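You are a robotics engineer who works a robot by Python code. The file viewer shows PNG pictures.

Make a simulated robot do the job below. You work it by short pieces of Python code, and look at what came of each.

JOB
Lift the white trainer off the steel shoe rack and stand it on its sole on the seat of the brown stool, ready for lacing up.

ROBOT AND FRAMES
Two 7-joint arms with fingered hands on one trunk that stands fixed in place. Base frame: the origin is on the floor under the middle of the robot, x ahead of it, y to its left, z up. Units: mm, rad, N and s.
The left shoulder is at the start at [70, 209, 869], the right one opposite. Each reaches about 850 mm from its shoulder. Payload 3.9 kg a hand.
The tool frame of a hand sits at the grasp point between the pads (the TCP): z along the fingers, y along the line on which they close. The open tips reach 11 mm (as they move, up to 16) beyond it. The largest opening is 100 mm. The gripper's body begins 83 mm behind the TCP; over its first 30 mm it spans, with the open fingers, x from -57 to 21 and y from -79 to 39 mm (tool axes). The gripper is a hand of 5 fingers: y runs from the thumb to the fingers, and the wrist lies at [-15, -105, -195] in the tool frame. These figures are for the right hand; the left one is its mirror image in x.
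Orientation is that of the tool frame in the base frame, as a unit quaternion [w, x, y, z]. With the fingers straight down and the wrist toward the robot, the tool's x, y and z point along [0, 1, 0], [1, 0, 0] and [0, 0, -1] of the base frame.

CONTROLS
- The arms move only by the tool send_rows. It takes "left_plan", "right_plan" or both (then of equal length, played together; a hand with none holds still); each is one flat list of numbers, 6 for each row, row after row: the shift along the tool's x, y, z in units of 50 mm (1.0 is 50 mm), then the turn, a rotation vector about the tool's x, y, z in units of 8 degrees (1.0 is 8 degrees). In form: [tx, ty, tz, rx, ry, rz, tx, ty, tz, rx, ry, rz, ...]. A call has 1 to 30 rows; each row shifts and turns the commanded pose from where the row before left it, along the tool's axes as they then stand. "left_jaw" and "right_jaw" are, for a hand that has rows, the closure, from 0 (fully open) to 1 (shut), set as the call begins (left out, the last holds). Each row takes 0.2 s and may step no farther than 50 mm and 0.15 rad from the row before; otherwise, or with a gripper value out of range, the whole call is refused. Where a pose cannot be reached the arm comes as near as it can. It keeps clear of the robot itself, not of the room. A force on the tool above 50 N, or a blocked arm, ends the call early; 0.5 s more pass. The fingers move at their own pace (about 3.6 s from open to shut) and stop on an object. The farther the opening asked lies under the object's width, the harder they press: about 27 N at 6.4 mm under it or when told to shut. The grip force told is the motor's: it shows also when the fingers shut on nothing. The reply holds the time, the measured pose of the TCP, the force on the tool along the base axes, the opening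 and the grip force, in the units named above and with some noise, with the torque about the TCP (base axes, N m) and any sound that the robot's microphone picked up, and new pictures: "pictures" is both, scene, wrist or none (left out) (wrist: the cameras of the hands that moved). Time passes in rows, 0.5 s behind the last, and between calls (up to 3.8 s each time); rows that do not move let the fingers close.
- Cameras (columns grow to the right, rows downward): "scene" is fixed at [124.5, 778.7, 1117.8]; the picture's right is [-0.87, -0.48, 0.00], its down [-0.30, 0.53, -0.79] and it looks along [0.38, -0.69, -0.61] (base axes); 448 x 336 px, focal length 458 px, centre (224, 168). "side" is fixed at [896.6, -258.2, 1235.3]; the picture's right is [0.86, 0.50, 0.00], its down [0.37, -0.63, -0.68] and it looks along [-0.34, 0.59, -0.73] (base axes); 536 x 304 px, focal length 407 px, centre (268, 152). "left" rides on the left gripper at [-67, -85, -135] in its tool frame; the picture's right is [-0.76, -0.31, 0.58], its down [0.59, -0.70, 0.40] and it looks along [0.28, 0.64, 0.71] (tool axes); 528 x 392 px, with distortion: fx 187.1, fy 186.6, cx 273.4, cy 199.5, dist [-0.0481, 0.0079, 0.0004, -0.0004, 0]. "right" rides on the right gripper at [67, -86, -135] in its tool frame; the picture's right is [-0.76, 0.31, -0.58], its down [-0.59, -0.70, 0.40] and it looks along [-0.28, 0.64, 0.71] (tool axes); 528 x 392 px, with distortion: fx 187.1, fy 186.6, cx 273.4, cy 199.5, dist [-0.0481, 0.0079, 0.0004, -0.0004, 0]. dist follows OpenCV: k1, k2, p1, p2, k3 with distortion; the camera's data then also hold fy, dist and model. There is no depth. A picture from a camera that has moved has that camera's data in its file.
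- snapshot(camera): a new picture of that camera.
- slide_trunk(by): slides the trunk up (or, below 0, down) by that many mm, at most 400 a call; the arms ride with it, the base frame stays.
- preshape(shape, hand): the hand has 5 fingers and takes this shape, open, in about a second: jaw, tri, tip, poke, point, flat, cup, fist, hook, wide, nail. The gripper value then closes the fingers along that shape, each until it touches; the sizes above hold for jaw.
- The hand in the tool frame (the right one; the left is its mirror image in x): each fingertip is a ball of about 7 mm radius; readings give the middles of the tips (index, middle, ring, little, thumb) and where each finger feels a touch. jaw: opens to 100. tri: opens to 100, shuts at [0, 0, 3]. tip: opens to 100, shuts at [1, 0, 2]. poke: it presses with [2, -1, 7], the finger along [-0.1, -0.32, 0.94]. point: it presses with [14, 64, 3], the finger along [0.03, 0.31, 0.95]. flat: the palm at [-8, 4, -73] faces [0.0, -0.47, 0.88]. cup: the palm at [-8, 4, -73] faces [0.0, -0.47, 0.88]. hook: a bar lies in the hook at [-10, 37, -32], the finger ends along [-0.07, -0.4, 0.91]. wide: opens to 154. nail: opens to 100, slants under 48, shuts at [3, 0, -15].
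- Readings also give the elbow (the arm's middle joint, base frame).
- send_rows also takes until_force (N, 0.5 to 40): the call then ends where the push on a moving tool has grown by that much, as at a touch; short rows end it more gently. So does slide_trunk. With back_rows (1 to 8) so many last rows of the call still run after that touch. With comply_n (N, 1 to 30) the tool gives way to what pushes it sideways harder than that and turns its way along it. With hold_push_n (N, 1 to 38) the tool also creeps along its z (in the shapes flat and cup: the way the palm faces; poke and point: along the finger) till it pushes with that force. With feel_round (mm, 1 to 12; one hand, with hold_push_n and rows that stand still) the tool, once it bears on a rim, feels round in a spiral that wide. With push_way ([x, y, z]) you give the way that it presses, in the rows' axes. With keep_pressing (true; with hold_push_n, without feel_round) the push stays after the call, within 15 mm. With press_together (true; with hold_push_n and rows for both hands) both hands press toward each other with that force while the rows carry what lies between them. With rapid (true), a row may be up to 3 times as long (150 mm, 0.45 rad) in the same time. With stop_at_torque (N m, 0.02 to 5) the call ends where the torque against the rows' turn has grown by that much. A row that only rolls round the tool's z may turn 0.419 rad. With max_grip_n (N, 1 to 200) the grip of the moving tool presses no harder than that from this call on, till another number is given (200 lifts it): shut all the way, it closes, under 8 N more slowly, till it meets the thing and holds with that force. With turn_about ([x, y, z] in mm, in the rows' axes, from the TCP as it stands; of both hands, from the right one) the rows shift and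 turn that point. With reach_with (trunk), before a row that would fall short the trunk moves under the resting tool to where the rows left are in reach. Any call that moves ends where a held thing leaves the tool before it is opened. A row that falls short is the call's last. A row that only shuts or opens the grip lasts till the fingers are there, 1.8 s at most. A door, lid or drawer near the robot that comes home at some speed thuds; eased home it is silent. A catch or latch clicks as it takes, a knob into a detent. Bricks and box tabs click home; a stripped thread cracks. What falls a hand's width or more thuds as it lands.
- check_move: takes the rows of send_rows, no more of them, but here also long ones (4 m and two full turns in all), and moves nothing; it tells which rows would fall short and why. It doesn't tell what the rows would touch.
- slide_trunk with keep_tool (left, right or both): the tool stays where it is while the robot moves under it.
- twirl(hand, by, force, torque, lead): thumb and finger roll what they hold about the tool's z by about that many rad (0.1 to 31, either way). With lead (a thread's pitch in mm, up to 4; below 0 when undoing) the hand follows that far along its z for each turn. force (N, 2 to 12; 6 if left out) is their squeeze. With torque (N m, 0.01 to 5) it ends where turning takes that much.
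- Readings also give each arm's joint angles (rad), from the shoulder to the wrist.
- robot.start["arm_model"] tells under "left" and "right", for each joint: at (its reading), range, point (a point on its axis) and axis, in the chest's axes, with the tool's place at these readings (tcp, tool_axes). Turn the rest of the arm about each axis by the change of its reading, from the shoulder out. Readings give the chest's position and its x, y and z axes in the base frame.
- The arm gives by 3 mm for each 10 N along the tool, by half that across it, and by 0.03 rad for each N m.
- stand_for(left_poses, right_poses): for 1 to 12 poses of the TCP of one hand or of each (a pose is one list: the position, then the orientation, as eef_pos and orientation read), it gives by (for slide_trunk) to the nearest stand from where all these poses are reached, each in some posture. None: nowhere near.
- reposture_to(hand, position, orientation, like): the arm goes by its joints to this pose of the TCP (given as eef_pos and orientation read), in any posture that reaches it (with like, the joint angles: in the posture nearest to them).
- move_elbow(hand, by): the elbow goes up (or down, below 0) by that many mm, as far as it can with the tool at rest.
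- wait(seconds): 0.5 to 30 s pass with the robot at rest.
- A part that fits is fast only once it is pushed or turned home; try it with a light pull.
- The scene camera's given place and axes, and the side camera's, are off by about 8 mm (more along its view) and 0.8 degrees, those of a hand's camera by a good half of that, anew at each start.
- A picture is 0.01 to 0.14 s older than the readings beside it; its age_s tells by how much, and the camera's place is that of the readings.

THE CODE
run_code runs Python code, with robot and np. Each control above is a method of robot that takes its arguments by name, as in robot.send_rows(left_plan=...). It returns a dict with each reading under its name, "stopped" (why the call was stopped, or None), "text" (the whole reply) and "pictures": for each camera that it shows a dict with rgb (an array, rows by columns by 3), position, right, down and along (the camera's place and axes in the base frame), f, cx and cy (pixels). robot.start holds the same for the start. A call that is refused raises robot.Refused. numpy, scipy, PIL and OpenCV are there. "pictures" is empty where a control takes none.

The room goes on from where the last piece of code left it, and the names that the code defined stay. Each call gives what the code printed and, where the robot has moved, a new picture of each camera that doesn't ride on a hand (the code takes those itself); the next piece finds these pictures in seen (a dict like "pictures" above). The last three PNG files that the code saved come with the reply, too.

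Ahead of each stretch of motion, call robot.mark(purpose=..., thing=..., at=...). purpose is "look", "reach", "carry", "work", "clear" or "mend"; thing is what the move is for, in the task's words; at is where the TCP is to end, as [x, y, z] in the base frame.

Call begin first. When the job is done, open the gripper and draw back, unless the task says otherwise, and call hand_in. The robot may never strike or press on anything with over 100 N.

Request:
begin()

```text
The code runs in /workdir/runs/start0.
clock: 0.0
left_eef_pos: [463.1, 401.8, 758.1]
left_orientation: [0.0, 0.573, 0.82, 0.001]
left_contact_force: [0.1, 0.1, -0.6]
left_ft_torque: [0.0, 0.03, 0.0]
left_width: 99.6
left_finger_force: 0.0
left_shape: jaw
left_fingertips: [[-6.4, 55.5, 0.2], [11.1, 56.8, 4.2], [27.9, 57.6, -0.5], [42.5, 54.1, -20.9], [0.6, -58.8, 3.5]]
left_joint angles: [2.768, -0.314, -0.742, 2.173, -1.967, 0.667, 1.735]
left_elbow: [191.3, 137.4, 1119.8]
right_eef_pos: [499.4, 0.1, 750.4]
right_orientation: [0.0, 0.574, 0.819, 0.002]
right_contact_force: [0.1, -0.2, 0.0]
right_ft_torque: [-0.01, -0.03, -0.02]
right_width: 99.7
right_finger_force: 0.1
right_shape: jaw
right_fingertips: [[6.1, 55.0, -0.3], [-10.7, 56.7, 3.8], [-28.0, 56.3, -0.1], [-42.6, 52.7, -21.2], [0.2, -58.3, 2.7]]
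right_joint angles: [2.672, 0.311, 0.688, 2.046, 1.641, 0.634, -2.183]
right_elbow: [213.9, -279.2, 1109.1]
trunk travel left (down, up): [-511.0, 329.0]
chest position: [-0.5, -0.7, 869.1]
chest axes: [[1.0, 0.0, 0.0], [0.0, 1.0, 0.0], [0.0, 0.0, 1.0]]
at 0 s; pictures: scene, side
```

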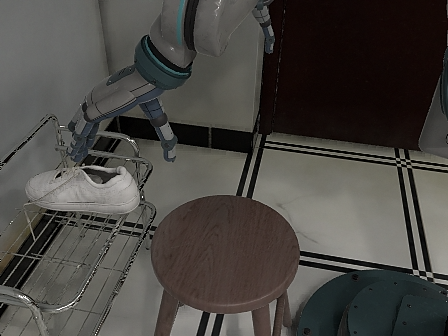

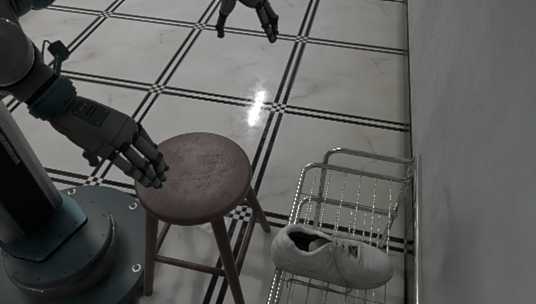

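```python
from PIL import Image
import cv2
print(robot.start.keys())
print(robot.start['arm_model'])
P={}
for c in ['scene','side','left','right']:
    r=robot.snapshot(camera=c)
    P[c]=r['pictures'][c]
    print(c,{k:v for k,v in P[c].items() if k!='rgb'})
def save(p,name,s=3,box=None,g=1.0):
    a=p['rgb']
    if box: a=a[box[1]:box[3],box[0]:box[2]]
    a=(255*(a/255.)**g).astype(np.uint8)
    Image.fromarray(a).resize((int(a.shape[1]*s),int(a.shape[0]*s)),Image.BICUBIC).save(name)
save(P['scene'],'scene.png',3,g=.7);save(P['side'],'side.png',3,g=.7)
Image.fromarray(np.vstack([P['left']['rgb'],P['right']['rgb']])).resize((1056,1568),Image.BICUBIC).save('w.png')
```

```text
dict_keys(['stopped', 'text', 'clock', 'left_eef_pos', 'left_orientation', 'left_contact_force', 'left_ft_torque', 'left_width', 'left_finger_force', 'left_shape', 'left_fingertips', 'left_joint angles', 'left_elbow', 'right_eef_pos', 'right_orientation', 'right_contact_force', 'right_ft_torque', 'right_width', 'right_finger_force', 'right_shape', 'right_fingertips', 'right_joint angles', 'right_elbow', 'trunk travel left (down, up)', 'chest position', 'chest axes', 'pictures', 'arm_model'])
{'left': {'at': [2.76827, -0.31398, -0.74124, 2.17259, -1.96681, 0.66689, 1.73433], 'range': [[-1.15192, 2.96706], [-0.40143, 2.56563], [-2.56563, 2.56563], [0.03491, 2.51327], [-2.86234, 2.86234], [-2.86234, 2.86234], [-3.00197, 3.00197]], 'point': [[70.0, 139.5, 0.0], [70.0, 208.7, 0.0], [100.0, 182.0, 76.6], [192.6, 138.8, 252.9], [260.5, 217.9, 212.7], [359.6, 379.3, 83.7], [390.7, 390.6, 39.8]], 'axis': [[0.0, -1.0, 0.0], [-0.9311, 0.0, 0.3647], [-0.3469, 0.3089, -0.8856], [-0.5456, 0.7016, 0.4584], [-0.4325, -0.7042, 0.563], [-0.972, -0.2049, -0.1147], [-0.5653, -0.2061, 0.7987]], 'slides': [False, False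, False, False, False, False, False], 'tcp': [463.6, 401.2, -111.3], 'tool_axes': [[-0.3429, 0.9394, -0.0003], [0.9394, 0.3429, -0.0001], [0.0, -0.0003, -1.0]]}, 'right': {'at': [2.67192, 0.3098, 0.68853, 2.04465, 1.63991, 0.63303, -2.18393], 'range': [[-1.15192, 2.96706], [-0.40143, 2.56563], [-2.56563, 2.56563], [0.03491, 2.51327], [-2.86234, 2.86234], [-2.86234, 2.86234], [-3.00197, 3.00197]], 'point': [[70.0, -139.5, 0.0], [70.0, -208.7, 0.0], [107.3, -235.1, 73.4], [217.2, -278.6, 239.5], [292.4, -205.4, 200.7], [405.6, -50.2, 75.9], [436.7, -38.9, 32.1]], 'axis': [[0.0, -1.0, 0.0], [0.8917, 0.0, -0.4526], [0.431, -0.3049, 0.8493], [-0.46, 0.7355, 0.4975], [0.494, 0.6775, -0.5449], [-0.4178, 0.3786, -0.8259], [0.5668, 0.2069, -0.7975]], 'slides': [False, False, False, False, False, False, False], 'tcp': [499.6, 0.1, -118.8], 'tool_axes': [[-0.3422, 0.9396, 0.0005], [0.9396, 0.3422, 0.0019], [0.0016, 0.0011, -1.0]]}}
scene {'position': array([ 124.5,  778.7, 1117.8]), 'right': array([-0.8747, -0.4847,  0.    ]), 'down': array([-0.2953,  0.5329, -0.793 ]), 'along': array([ 0.3843, -0.6936, -0.6093]), 'f': 457.5, 'cx': 224.0, 'cy': 168.0, 'age_s': 0.026}
side {'position': array([ 896.6, -258.2, 1235.3]), 'right': array([0.865 , 0.5018, 0.    ]), 'down': array([ 0.3675, -0.6333, -0.6811]), 'along': array([-0.3418,  0.5891, -0.7322]), 'f': 406.8, 'cx': 268.0, 'cy': 152.0, 'age_s': 0.025}
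left {'position': array([407.4, 308.6, 891.9]), 'right': array([-0.0279, -0.8161, -0.5773]), 'down': array([-0.8628,  0.3114, -0.3984]), 'along': array([ 0.5048,  0.487 , -0.7127]), 'f': 187.1, 'cx': 273.4, 'cy': 199.5, 'fy': 186.6, 'dist': array([-0.0481,  0.0079,  0.0004, -0.0004,  0.    ]), 'model': 'radial', 'age_s': 0.043}
right {'position': array([396.8,  34.3, 885.5]), 'right': array([ 0.5464, -0.608 ,  0.576 ]), 'down': array([-0.4594, -0.7925, -0.401 ]), 'along': array([ 0.7004, -0.0455, -0.7124]), 'f': 187.1, 'cx': 273.4, 'cy': 199.5, 'fy': 186.6, 'dist': array([-0.0481,  0.0079,  0.0004, -0.0004,  0.    ]), 'model': 'radial', 'age_s': 0.027}
at 0 s; pictures: scene.png, side.png, w.png
```

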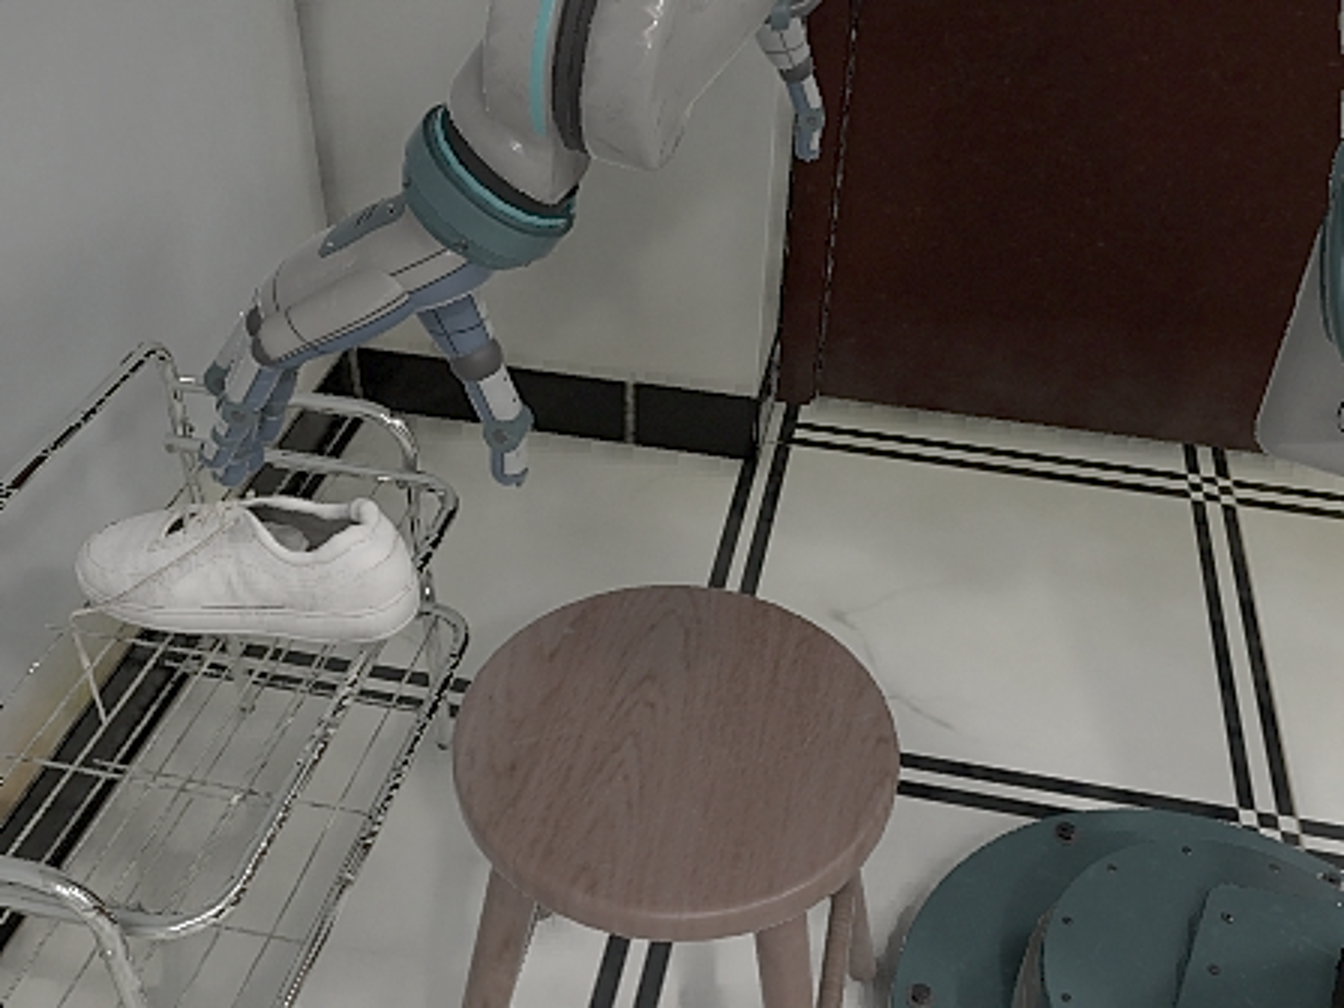

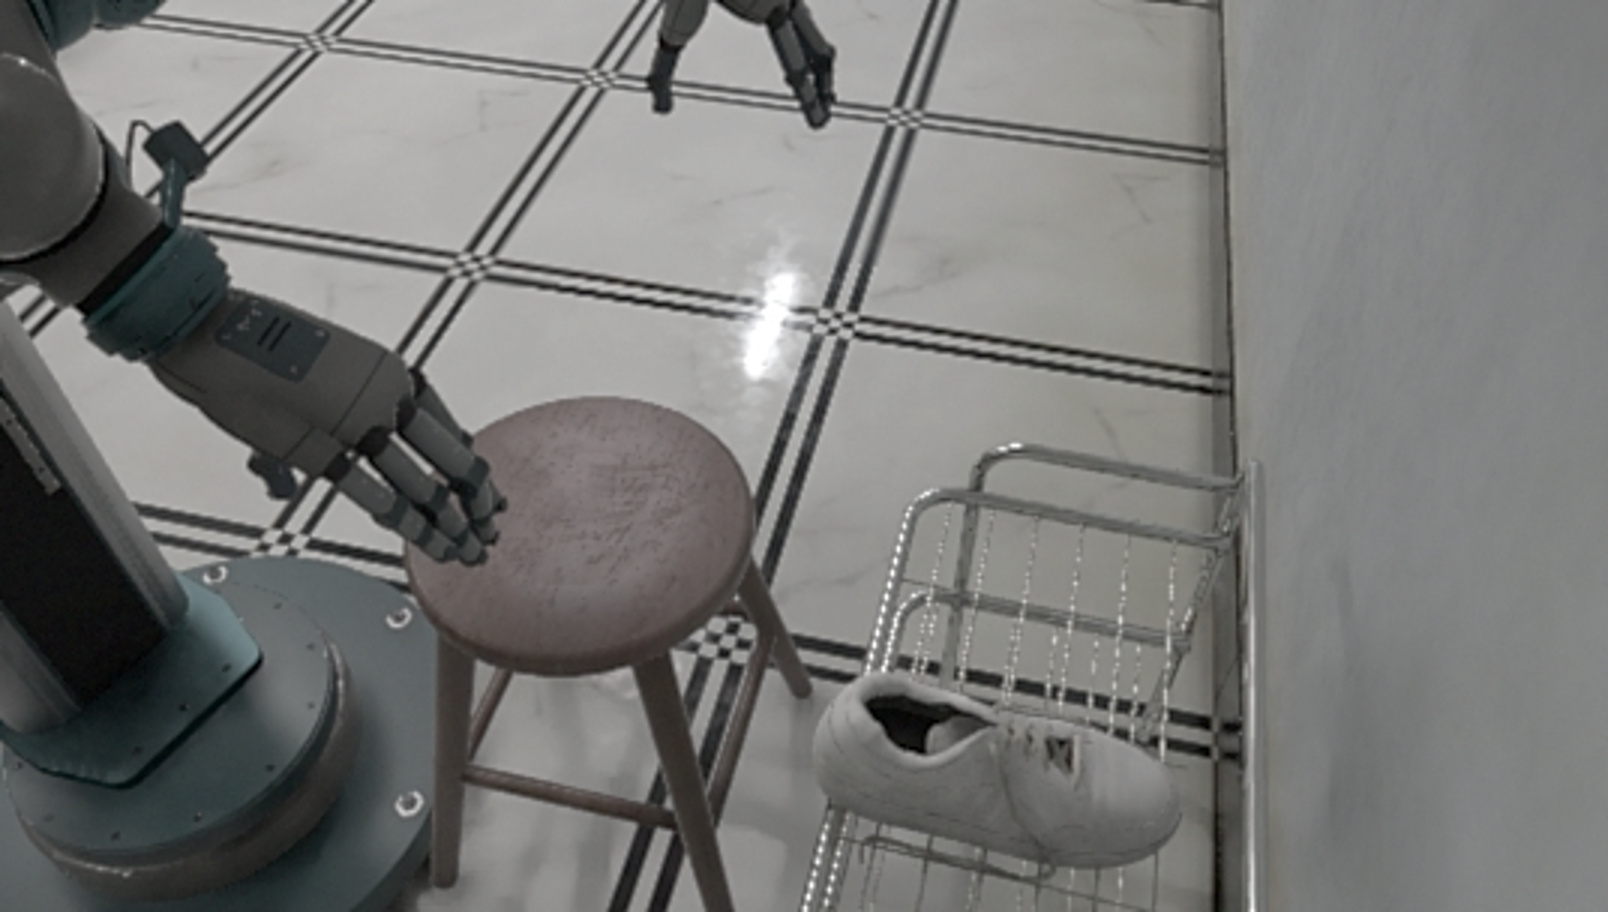

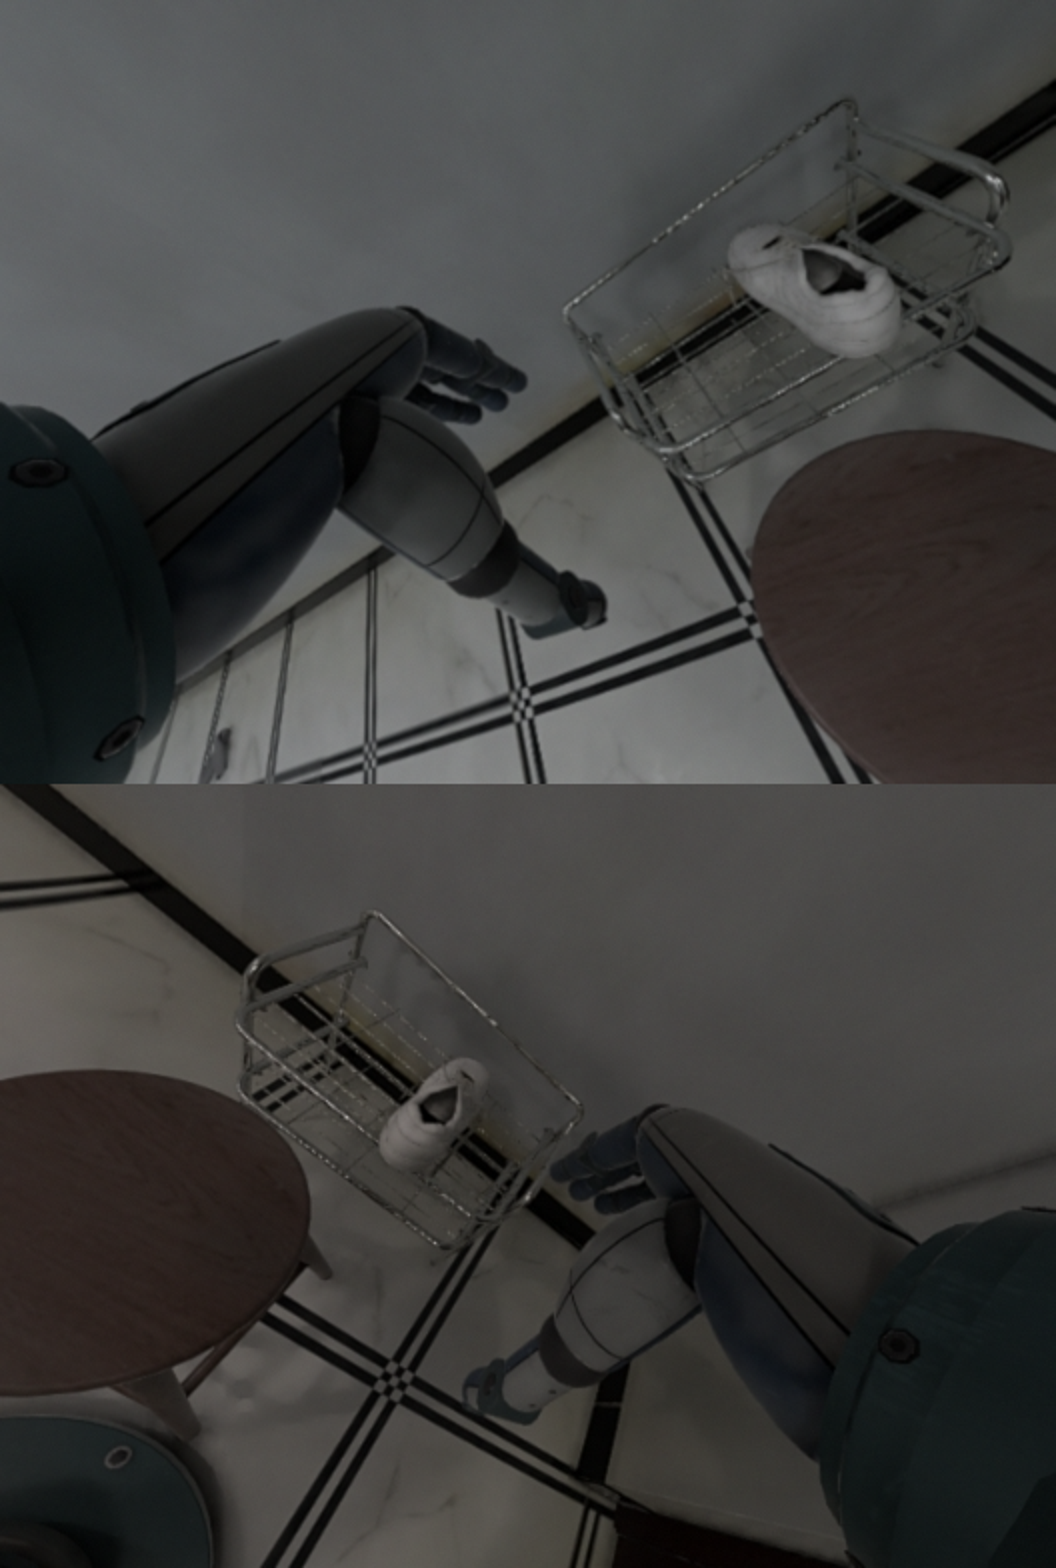

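```python
from PIL import ImageDraw
def avgsnap(c,n=6):
    L=[robot.snapshot(camera=c)['pictures'][c] for i in range(n)]
    p=dict(L[-1]); p['rgb']=np.mean([l['rgb'].astype(float) for l in L],0)
    for k in ['position','right','down','along']: p[k]=np.mean([l[k] for l in L],0)
    return p
for c in P: P[c]=avgsnap(c)
def crop(p,box,s,g=.7,gain=1,pts=None,step=10):
    a=np.clip(p['rgb']*gain,0,255)
    a=(255*(a/255.)**g).astype(np.uint8)
    im=Image.fromarray(a).crop(box).resize(((box[2]-box[0])*s,(box[3]-box[1])*s),Image.BICUBIC)
    d=ImageDraw.Draw(im)
    for x in range((box[0]//step+1)*step,box[2],step):
        X=(x-box[0])*s; d.line([X,0,X,8],fill='yellow'); d.text((X-8,9),str(x),fill='yellow')
    for y in range((box[1]//step+1)*step,box[3],step):
        Y=(y-box[1])*s; d.line([0,Y,8,Y],fill='yellow'); d.text((10,Y-5),str(y),fill='yellow')
    if pts is not None:
        for q in pts:
            X=(q[0]-box[0])*s;Y=(q[1]-box[1])*s
            d.ellipse([X-2,Y-2,X+2,Y+2],fill=q[2] if len(q)>2 else 'red')
    return im
crop(P['scene'],(10,140,170,250),8,g=1,gain=1.5).save('a.png')
crop(P['side'],(255,200,415,304),8,g=1,gain=2).save('b.png')
im=Image.new('RGB',(1760,880))
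im.paste(crop(P['left'],(350,90,460,200),8,g=1,gain=2),(0,0));im.paste(crop(P['right'],(160,110,270,220),8,g=1,gain=2.5),(880,0));im.save('c.png')
```

```text
at 0 s; pictures: a.png, b.png, c.png
```

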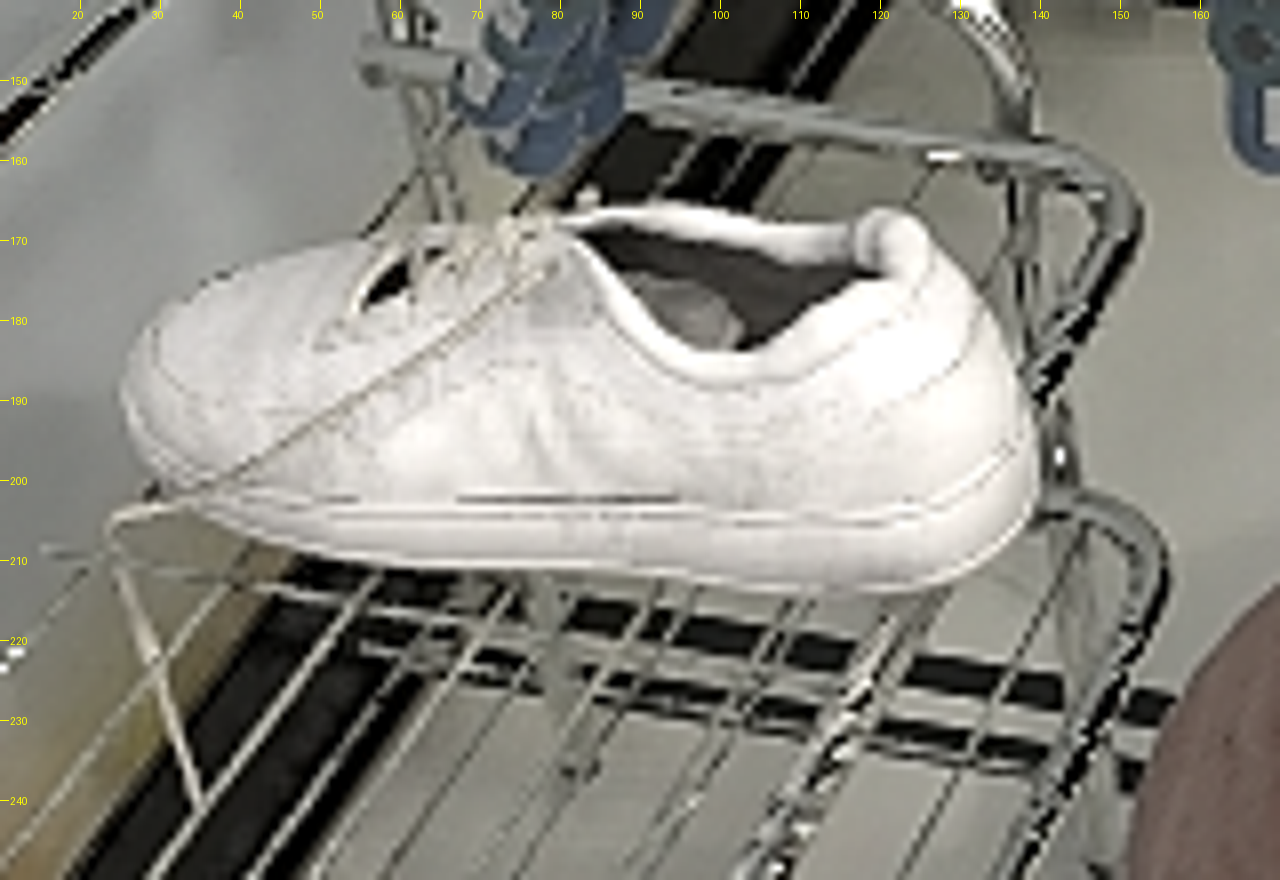

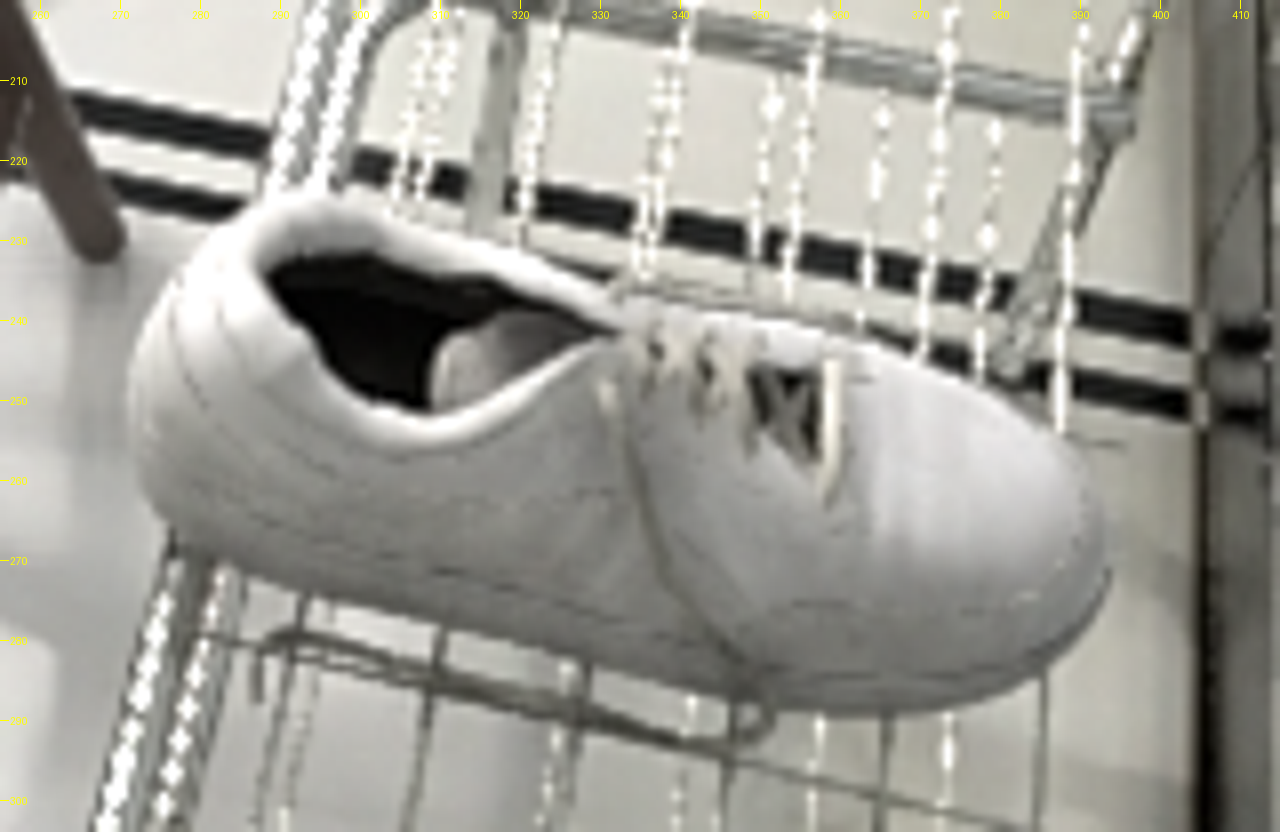

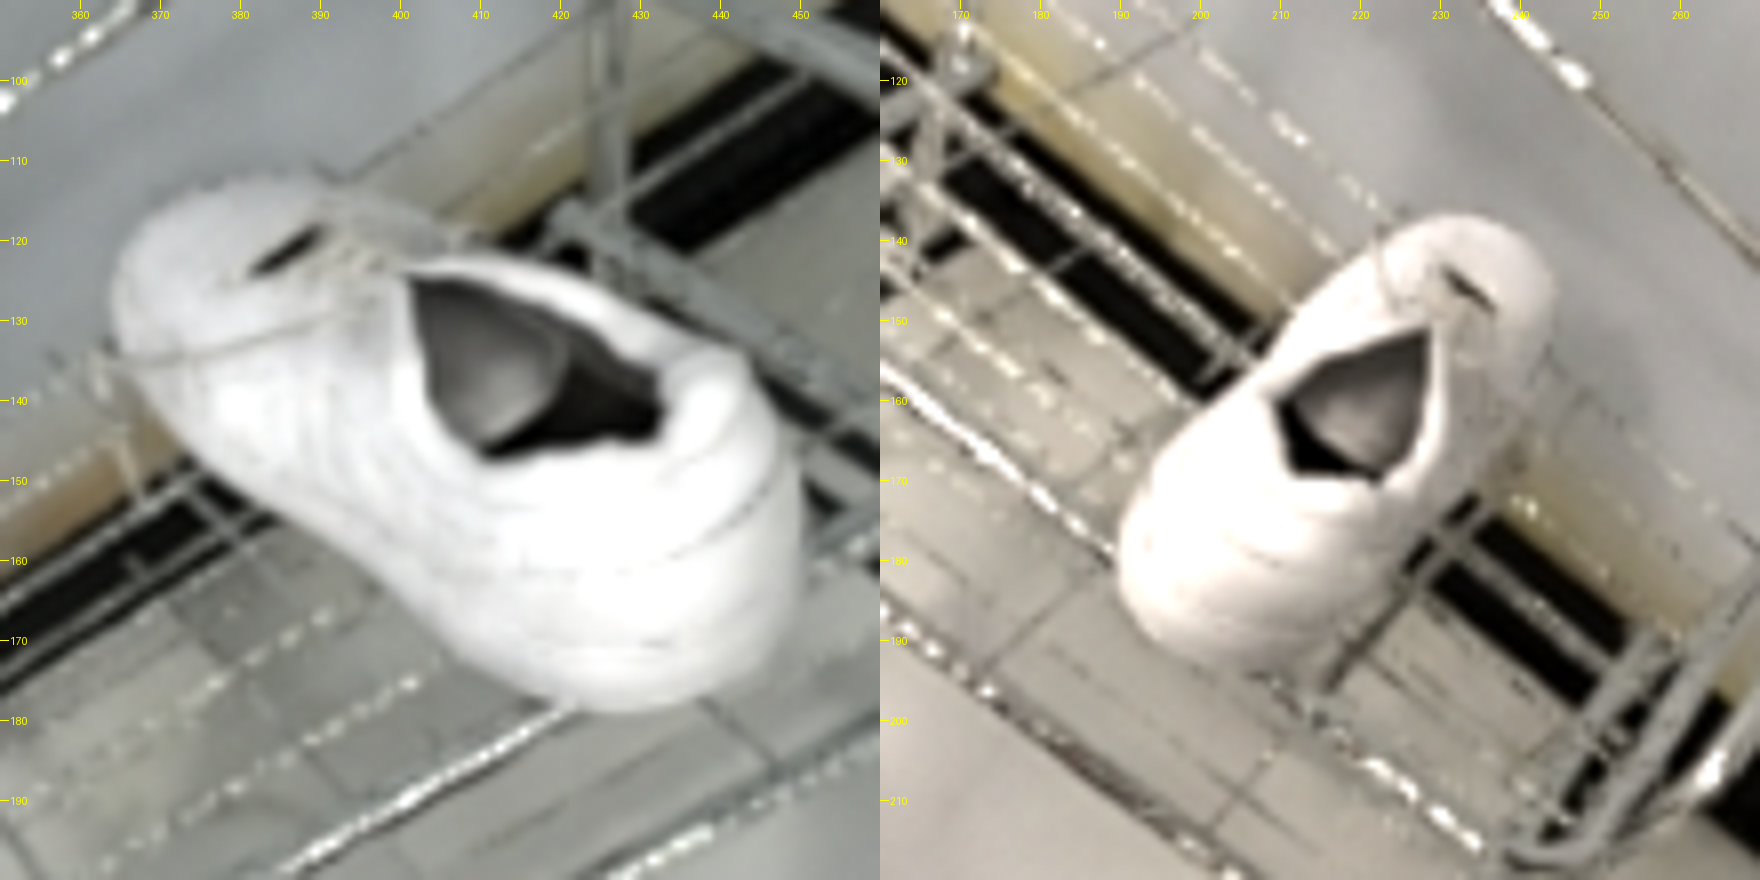

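```python
from scipy.spatial.transform import Rotation as Rot
from scipy.optimize import least_squares
np.set_printoptions(precision=2,suppress=True,linewidth=150)
def Rm(p): return np.array([p['right'],p['down'],p['along']])
def Km(p): return np.array([[p['f'],0,p['cx']],[0,p.get('fy',p['f']),p['cy']],[0,0,1.]])
def proj(p,X):
    X=np.atleast_2d(X).astype(float); Y=(X-p['position'])@Rm(p).T
    x=Y[:,0]/Y[:,2];y=Y[:,1]/Y[:,2]
    if 'dist' in p:
        k1,k2,p1,p2,k3=p['dist'];r2=x*x+y*y;s=1+k1*r2+k2*r2*r2+k3*r2**3
        x,y=x*s+2*p1*x*y+p2*(r2+2*x*x),y*s+p1*(r2+2*y*y)+2*p2*x*y
    return np.c_[x*p['f']+p['cx'],y*p.get('fy',p['f'])+p['cy']]
def ray(p,uv):
    q=cv2.undistortPointsIter(np.array(uv,float).reshape(-1,1,2),Km(p),p.get('dist',np.zeros(5)),None,None,(3,50,1e-9)).reshape(-1,2)[0]
    d=Rm(p).T@np.r_[q,1];return d/np.linalg.norm(d)
def onz(p,uv,z):
    d=ray(p,uv);return p['position']+d*(z-p['position'][2])/d[2]
def tri(obs,C=None):
    C=C or P
    A=np.zeros((3,3));b=np.zeros(3)
    for c,uv in obs.items():
        d=ray(C[c],uv);M=np.eye(3)-np.outer(d,d);A+=M;b+=M@C[c]['position']
    X=np.linalg.solve(A,b)
    return X,{c:(proj(C[c],X)[0]-uv).round(1) for c,uv in obs.items()}
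O={'apex':dict(scene=(81,168.5),side=(332.5,241.5),left=(401,124),right=(228.7,150.7)),
'bar':dict(scene=(56,176),side=(359,253),left=(385,120),right=(234,145)),
'heeltop':dict(scene=(123,168),side=(285,231),left=(437,142),right=(211,171)),
'rackL':dict(side=(418,155),left=(283,155),right=(186,64)),
'rackR':dict(scene=(50,115),left=(423,50),right=(291,161)),
}
for k,o in O.items(): print(k,*tri(o))
crop(P['left'],(230,20,528,392),4,g=.8,gain=2,step=20).save('a.png')
crop(P['right'],(0,30,330,392),4,g=.8,gain=2.3,step=20).save('b.png')
```

```text
apex [793.53 209.64 468.36] {'scene': array([7.9, 5.7]), 'side': array([ 3.4, -1.7]), 'left': array([-0.4, -3.2]), 'right': array([ 2. , -1.5])}
bar [853.65 232.22 440.5 ] {'scene': array([8.8, 5. ]), 'side': array([ 5. , -2.2]), 'left': array([-0.6, -2.1]), 'right': array([ 1.8, -1.1])}
heeltop [695.51 173.42 480.28] {'scene': array([9.3, 6.4]), 'side': array([ 2.8, -1.4]), 'left': array([ 0.1, -3.3]), 'right': array([ 3.8, -3.6])}
rackL [876.13 551.86 462.56] {'side': array([ 0.6, -0.8]), 'left': array([0.6, 0.1]), 'right': array([-0. ,  0.1])}
rackR [1028.63   77.6   467.08] {'scene': array([6.3, 6.7]), 'left': array([-3.5, -4. ]), 'right': array([ 2.1, -1. ])}
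at 0 s; pictures: a.png, b.png
```

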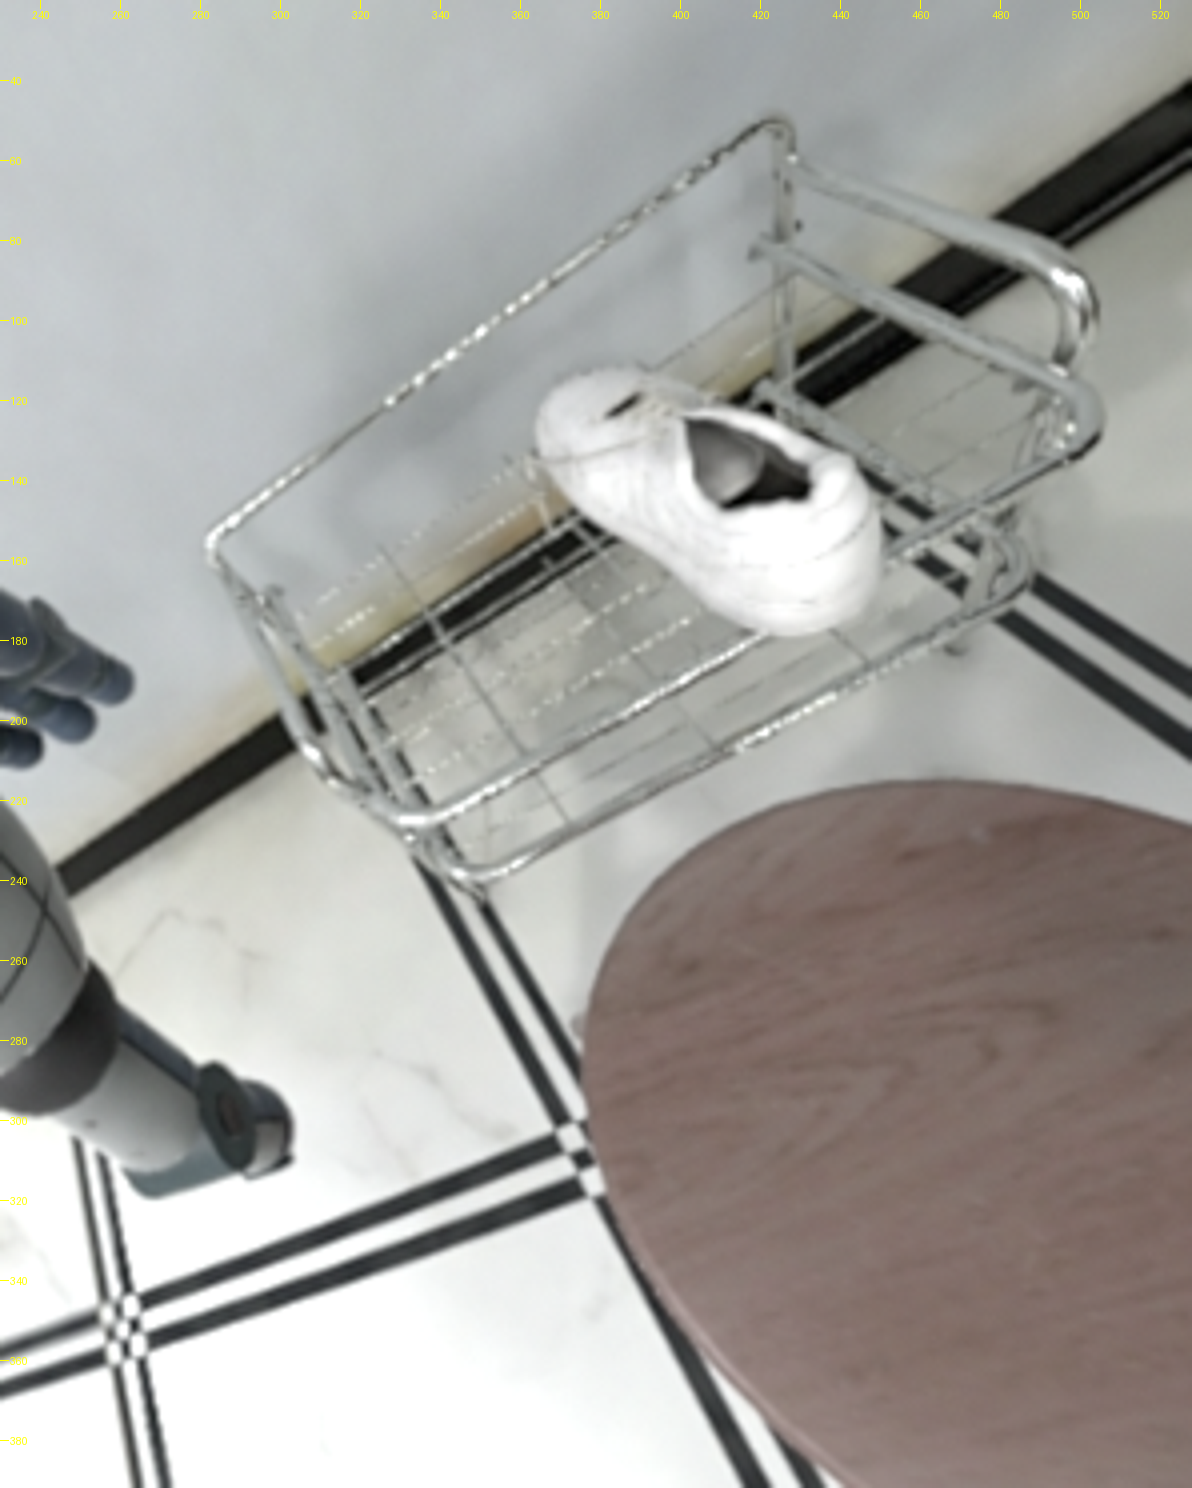

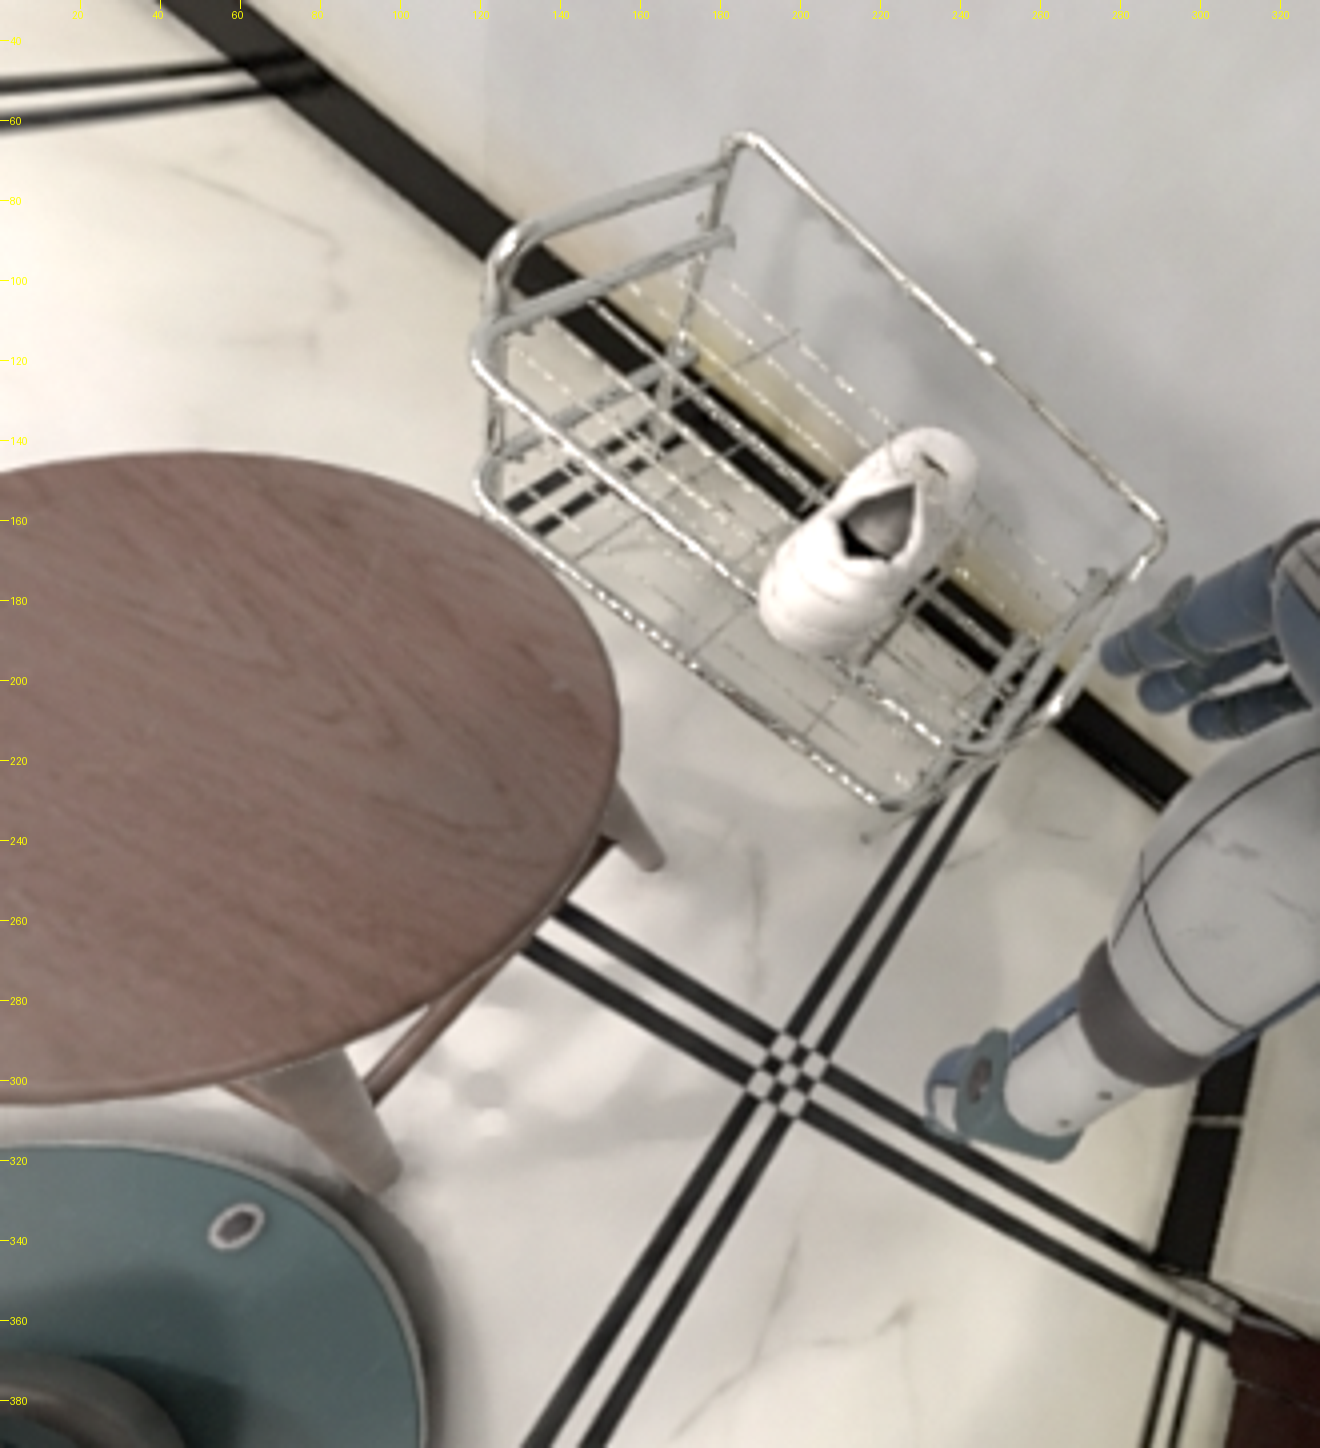

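```python
S=robot.start
def Rq(q): return Rot.from_quat([q[1],q[2],q[3],q[0]]).as_matrix()
def qR(R):
    q=Rot.from_matrix(R).as_quat();return [q[3],q[0],q[1],q[2]]
def tips(r,h): return np.array(r[h+'_eef_pos'])+np.array(r[h+'_fingertips'])@Rq(r[h+'_orientation']).T
TL=tips(S,'left');TR=tips(S,'right');T=np.vstack([TL,TR])
F={'side':[(106,14),(199.3,26.3),(301,39.3),(156,88.7),(277.7,107.7),(92.7,181),(240.7,213.3)],'left':[(260.5,352.5),(376,310)],'right':[(197,298.5)],'scene':[(403.7,163.3),(422.7,274)]}
for c in F:
    for uv in F[c]: print(c,uv,onz(P[c],uv,0))
im=Image.new('RGB',(1700,1200))
def pp(c): return [tuple(x) for x in proj(P[c],T)]+[(u,v,'cyan') for u,v in F[c]]
im.paste(crop(P['scene'],(55,115,190,175),8,gain=1.5,pts=pp('scene')),(0,0))
im.paste(crop(P['scene'],(245,15,295,70),8,gain=1.5,pts=pp('scene')),(1100,0))
im.paste(crop(P['side'],(205,0,310,55),8,gain=1.5,pts=pp('side')),(0,500))
im.paste(crop(P['side'],(75,130,180,205),8,gain=1.5,pts=pp('side')),(850,500))
im.save('a.png')
im=Image.new('RGB',(1500,1280))
im.paste(crop(P['left'],(220,165,310,325),8,gain=2,pts=pp('left')),(0,0))
im.paste(crop(P['right'],(225,165,320,325),8,gain=2,pts=pp('right')),(730,0))
im.save('b.png')
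```

```text
side (106, 14) [-1102.31  1230.88     0.  ]
side (199.3, 26.3) [-527.39 1399.26    0.  ]
side (301, 39.3) [  47.83 1572.01    0.  ]
side (156, 88.7) [-360.24  825.74    0.  ]
side (277.7, 107.7) [218.54 999.63   0.  ]
side (92.7, 181) [-192.5   260.31    0.  ]
side (240.7, 213.3) [386.89 422.45   0.  ]
left (260.5, 352.5) [ 210.96 1023.08    0.  ]
left (376, 310) [381.55 458.58   0.  ]
right (197, 298.5) [ 566.62 -133.18    0.  ]
scene (403.7, 163.3) [ 205.87 -875.18    0.  ]
scene (422.7, 274) [  34.27 -321.64    0.  ]
at 0 s; pictures: a.png, b.png
```

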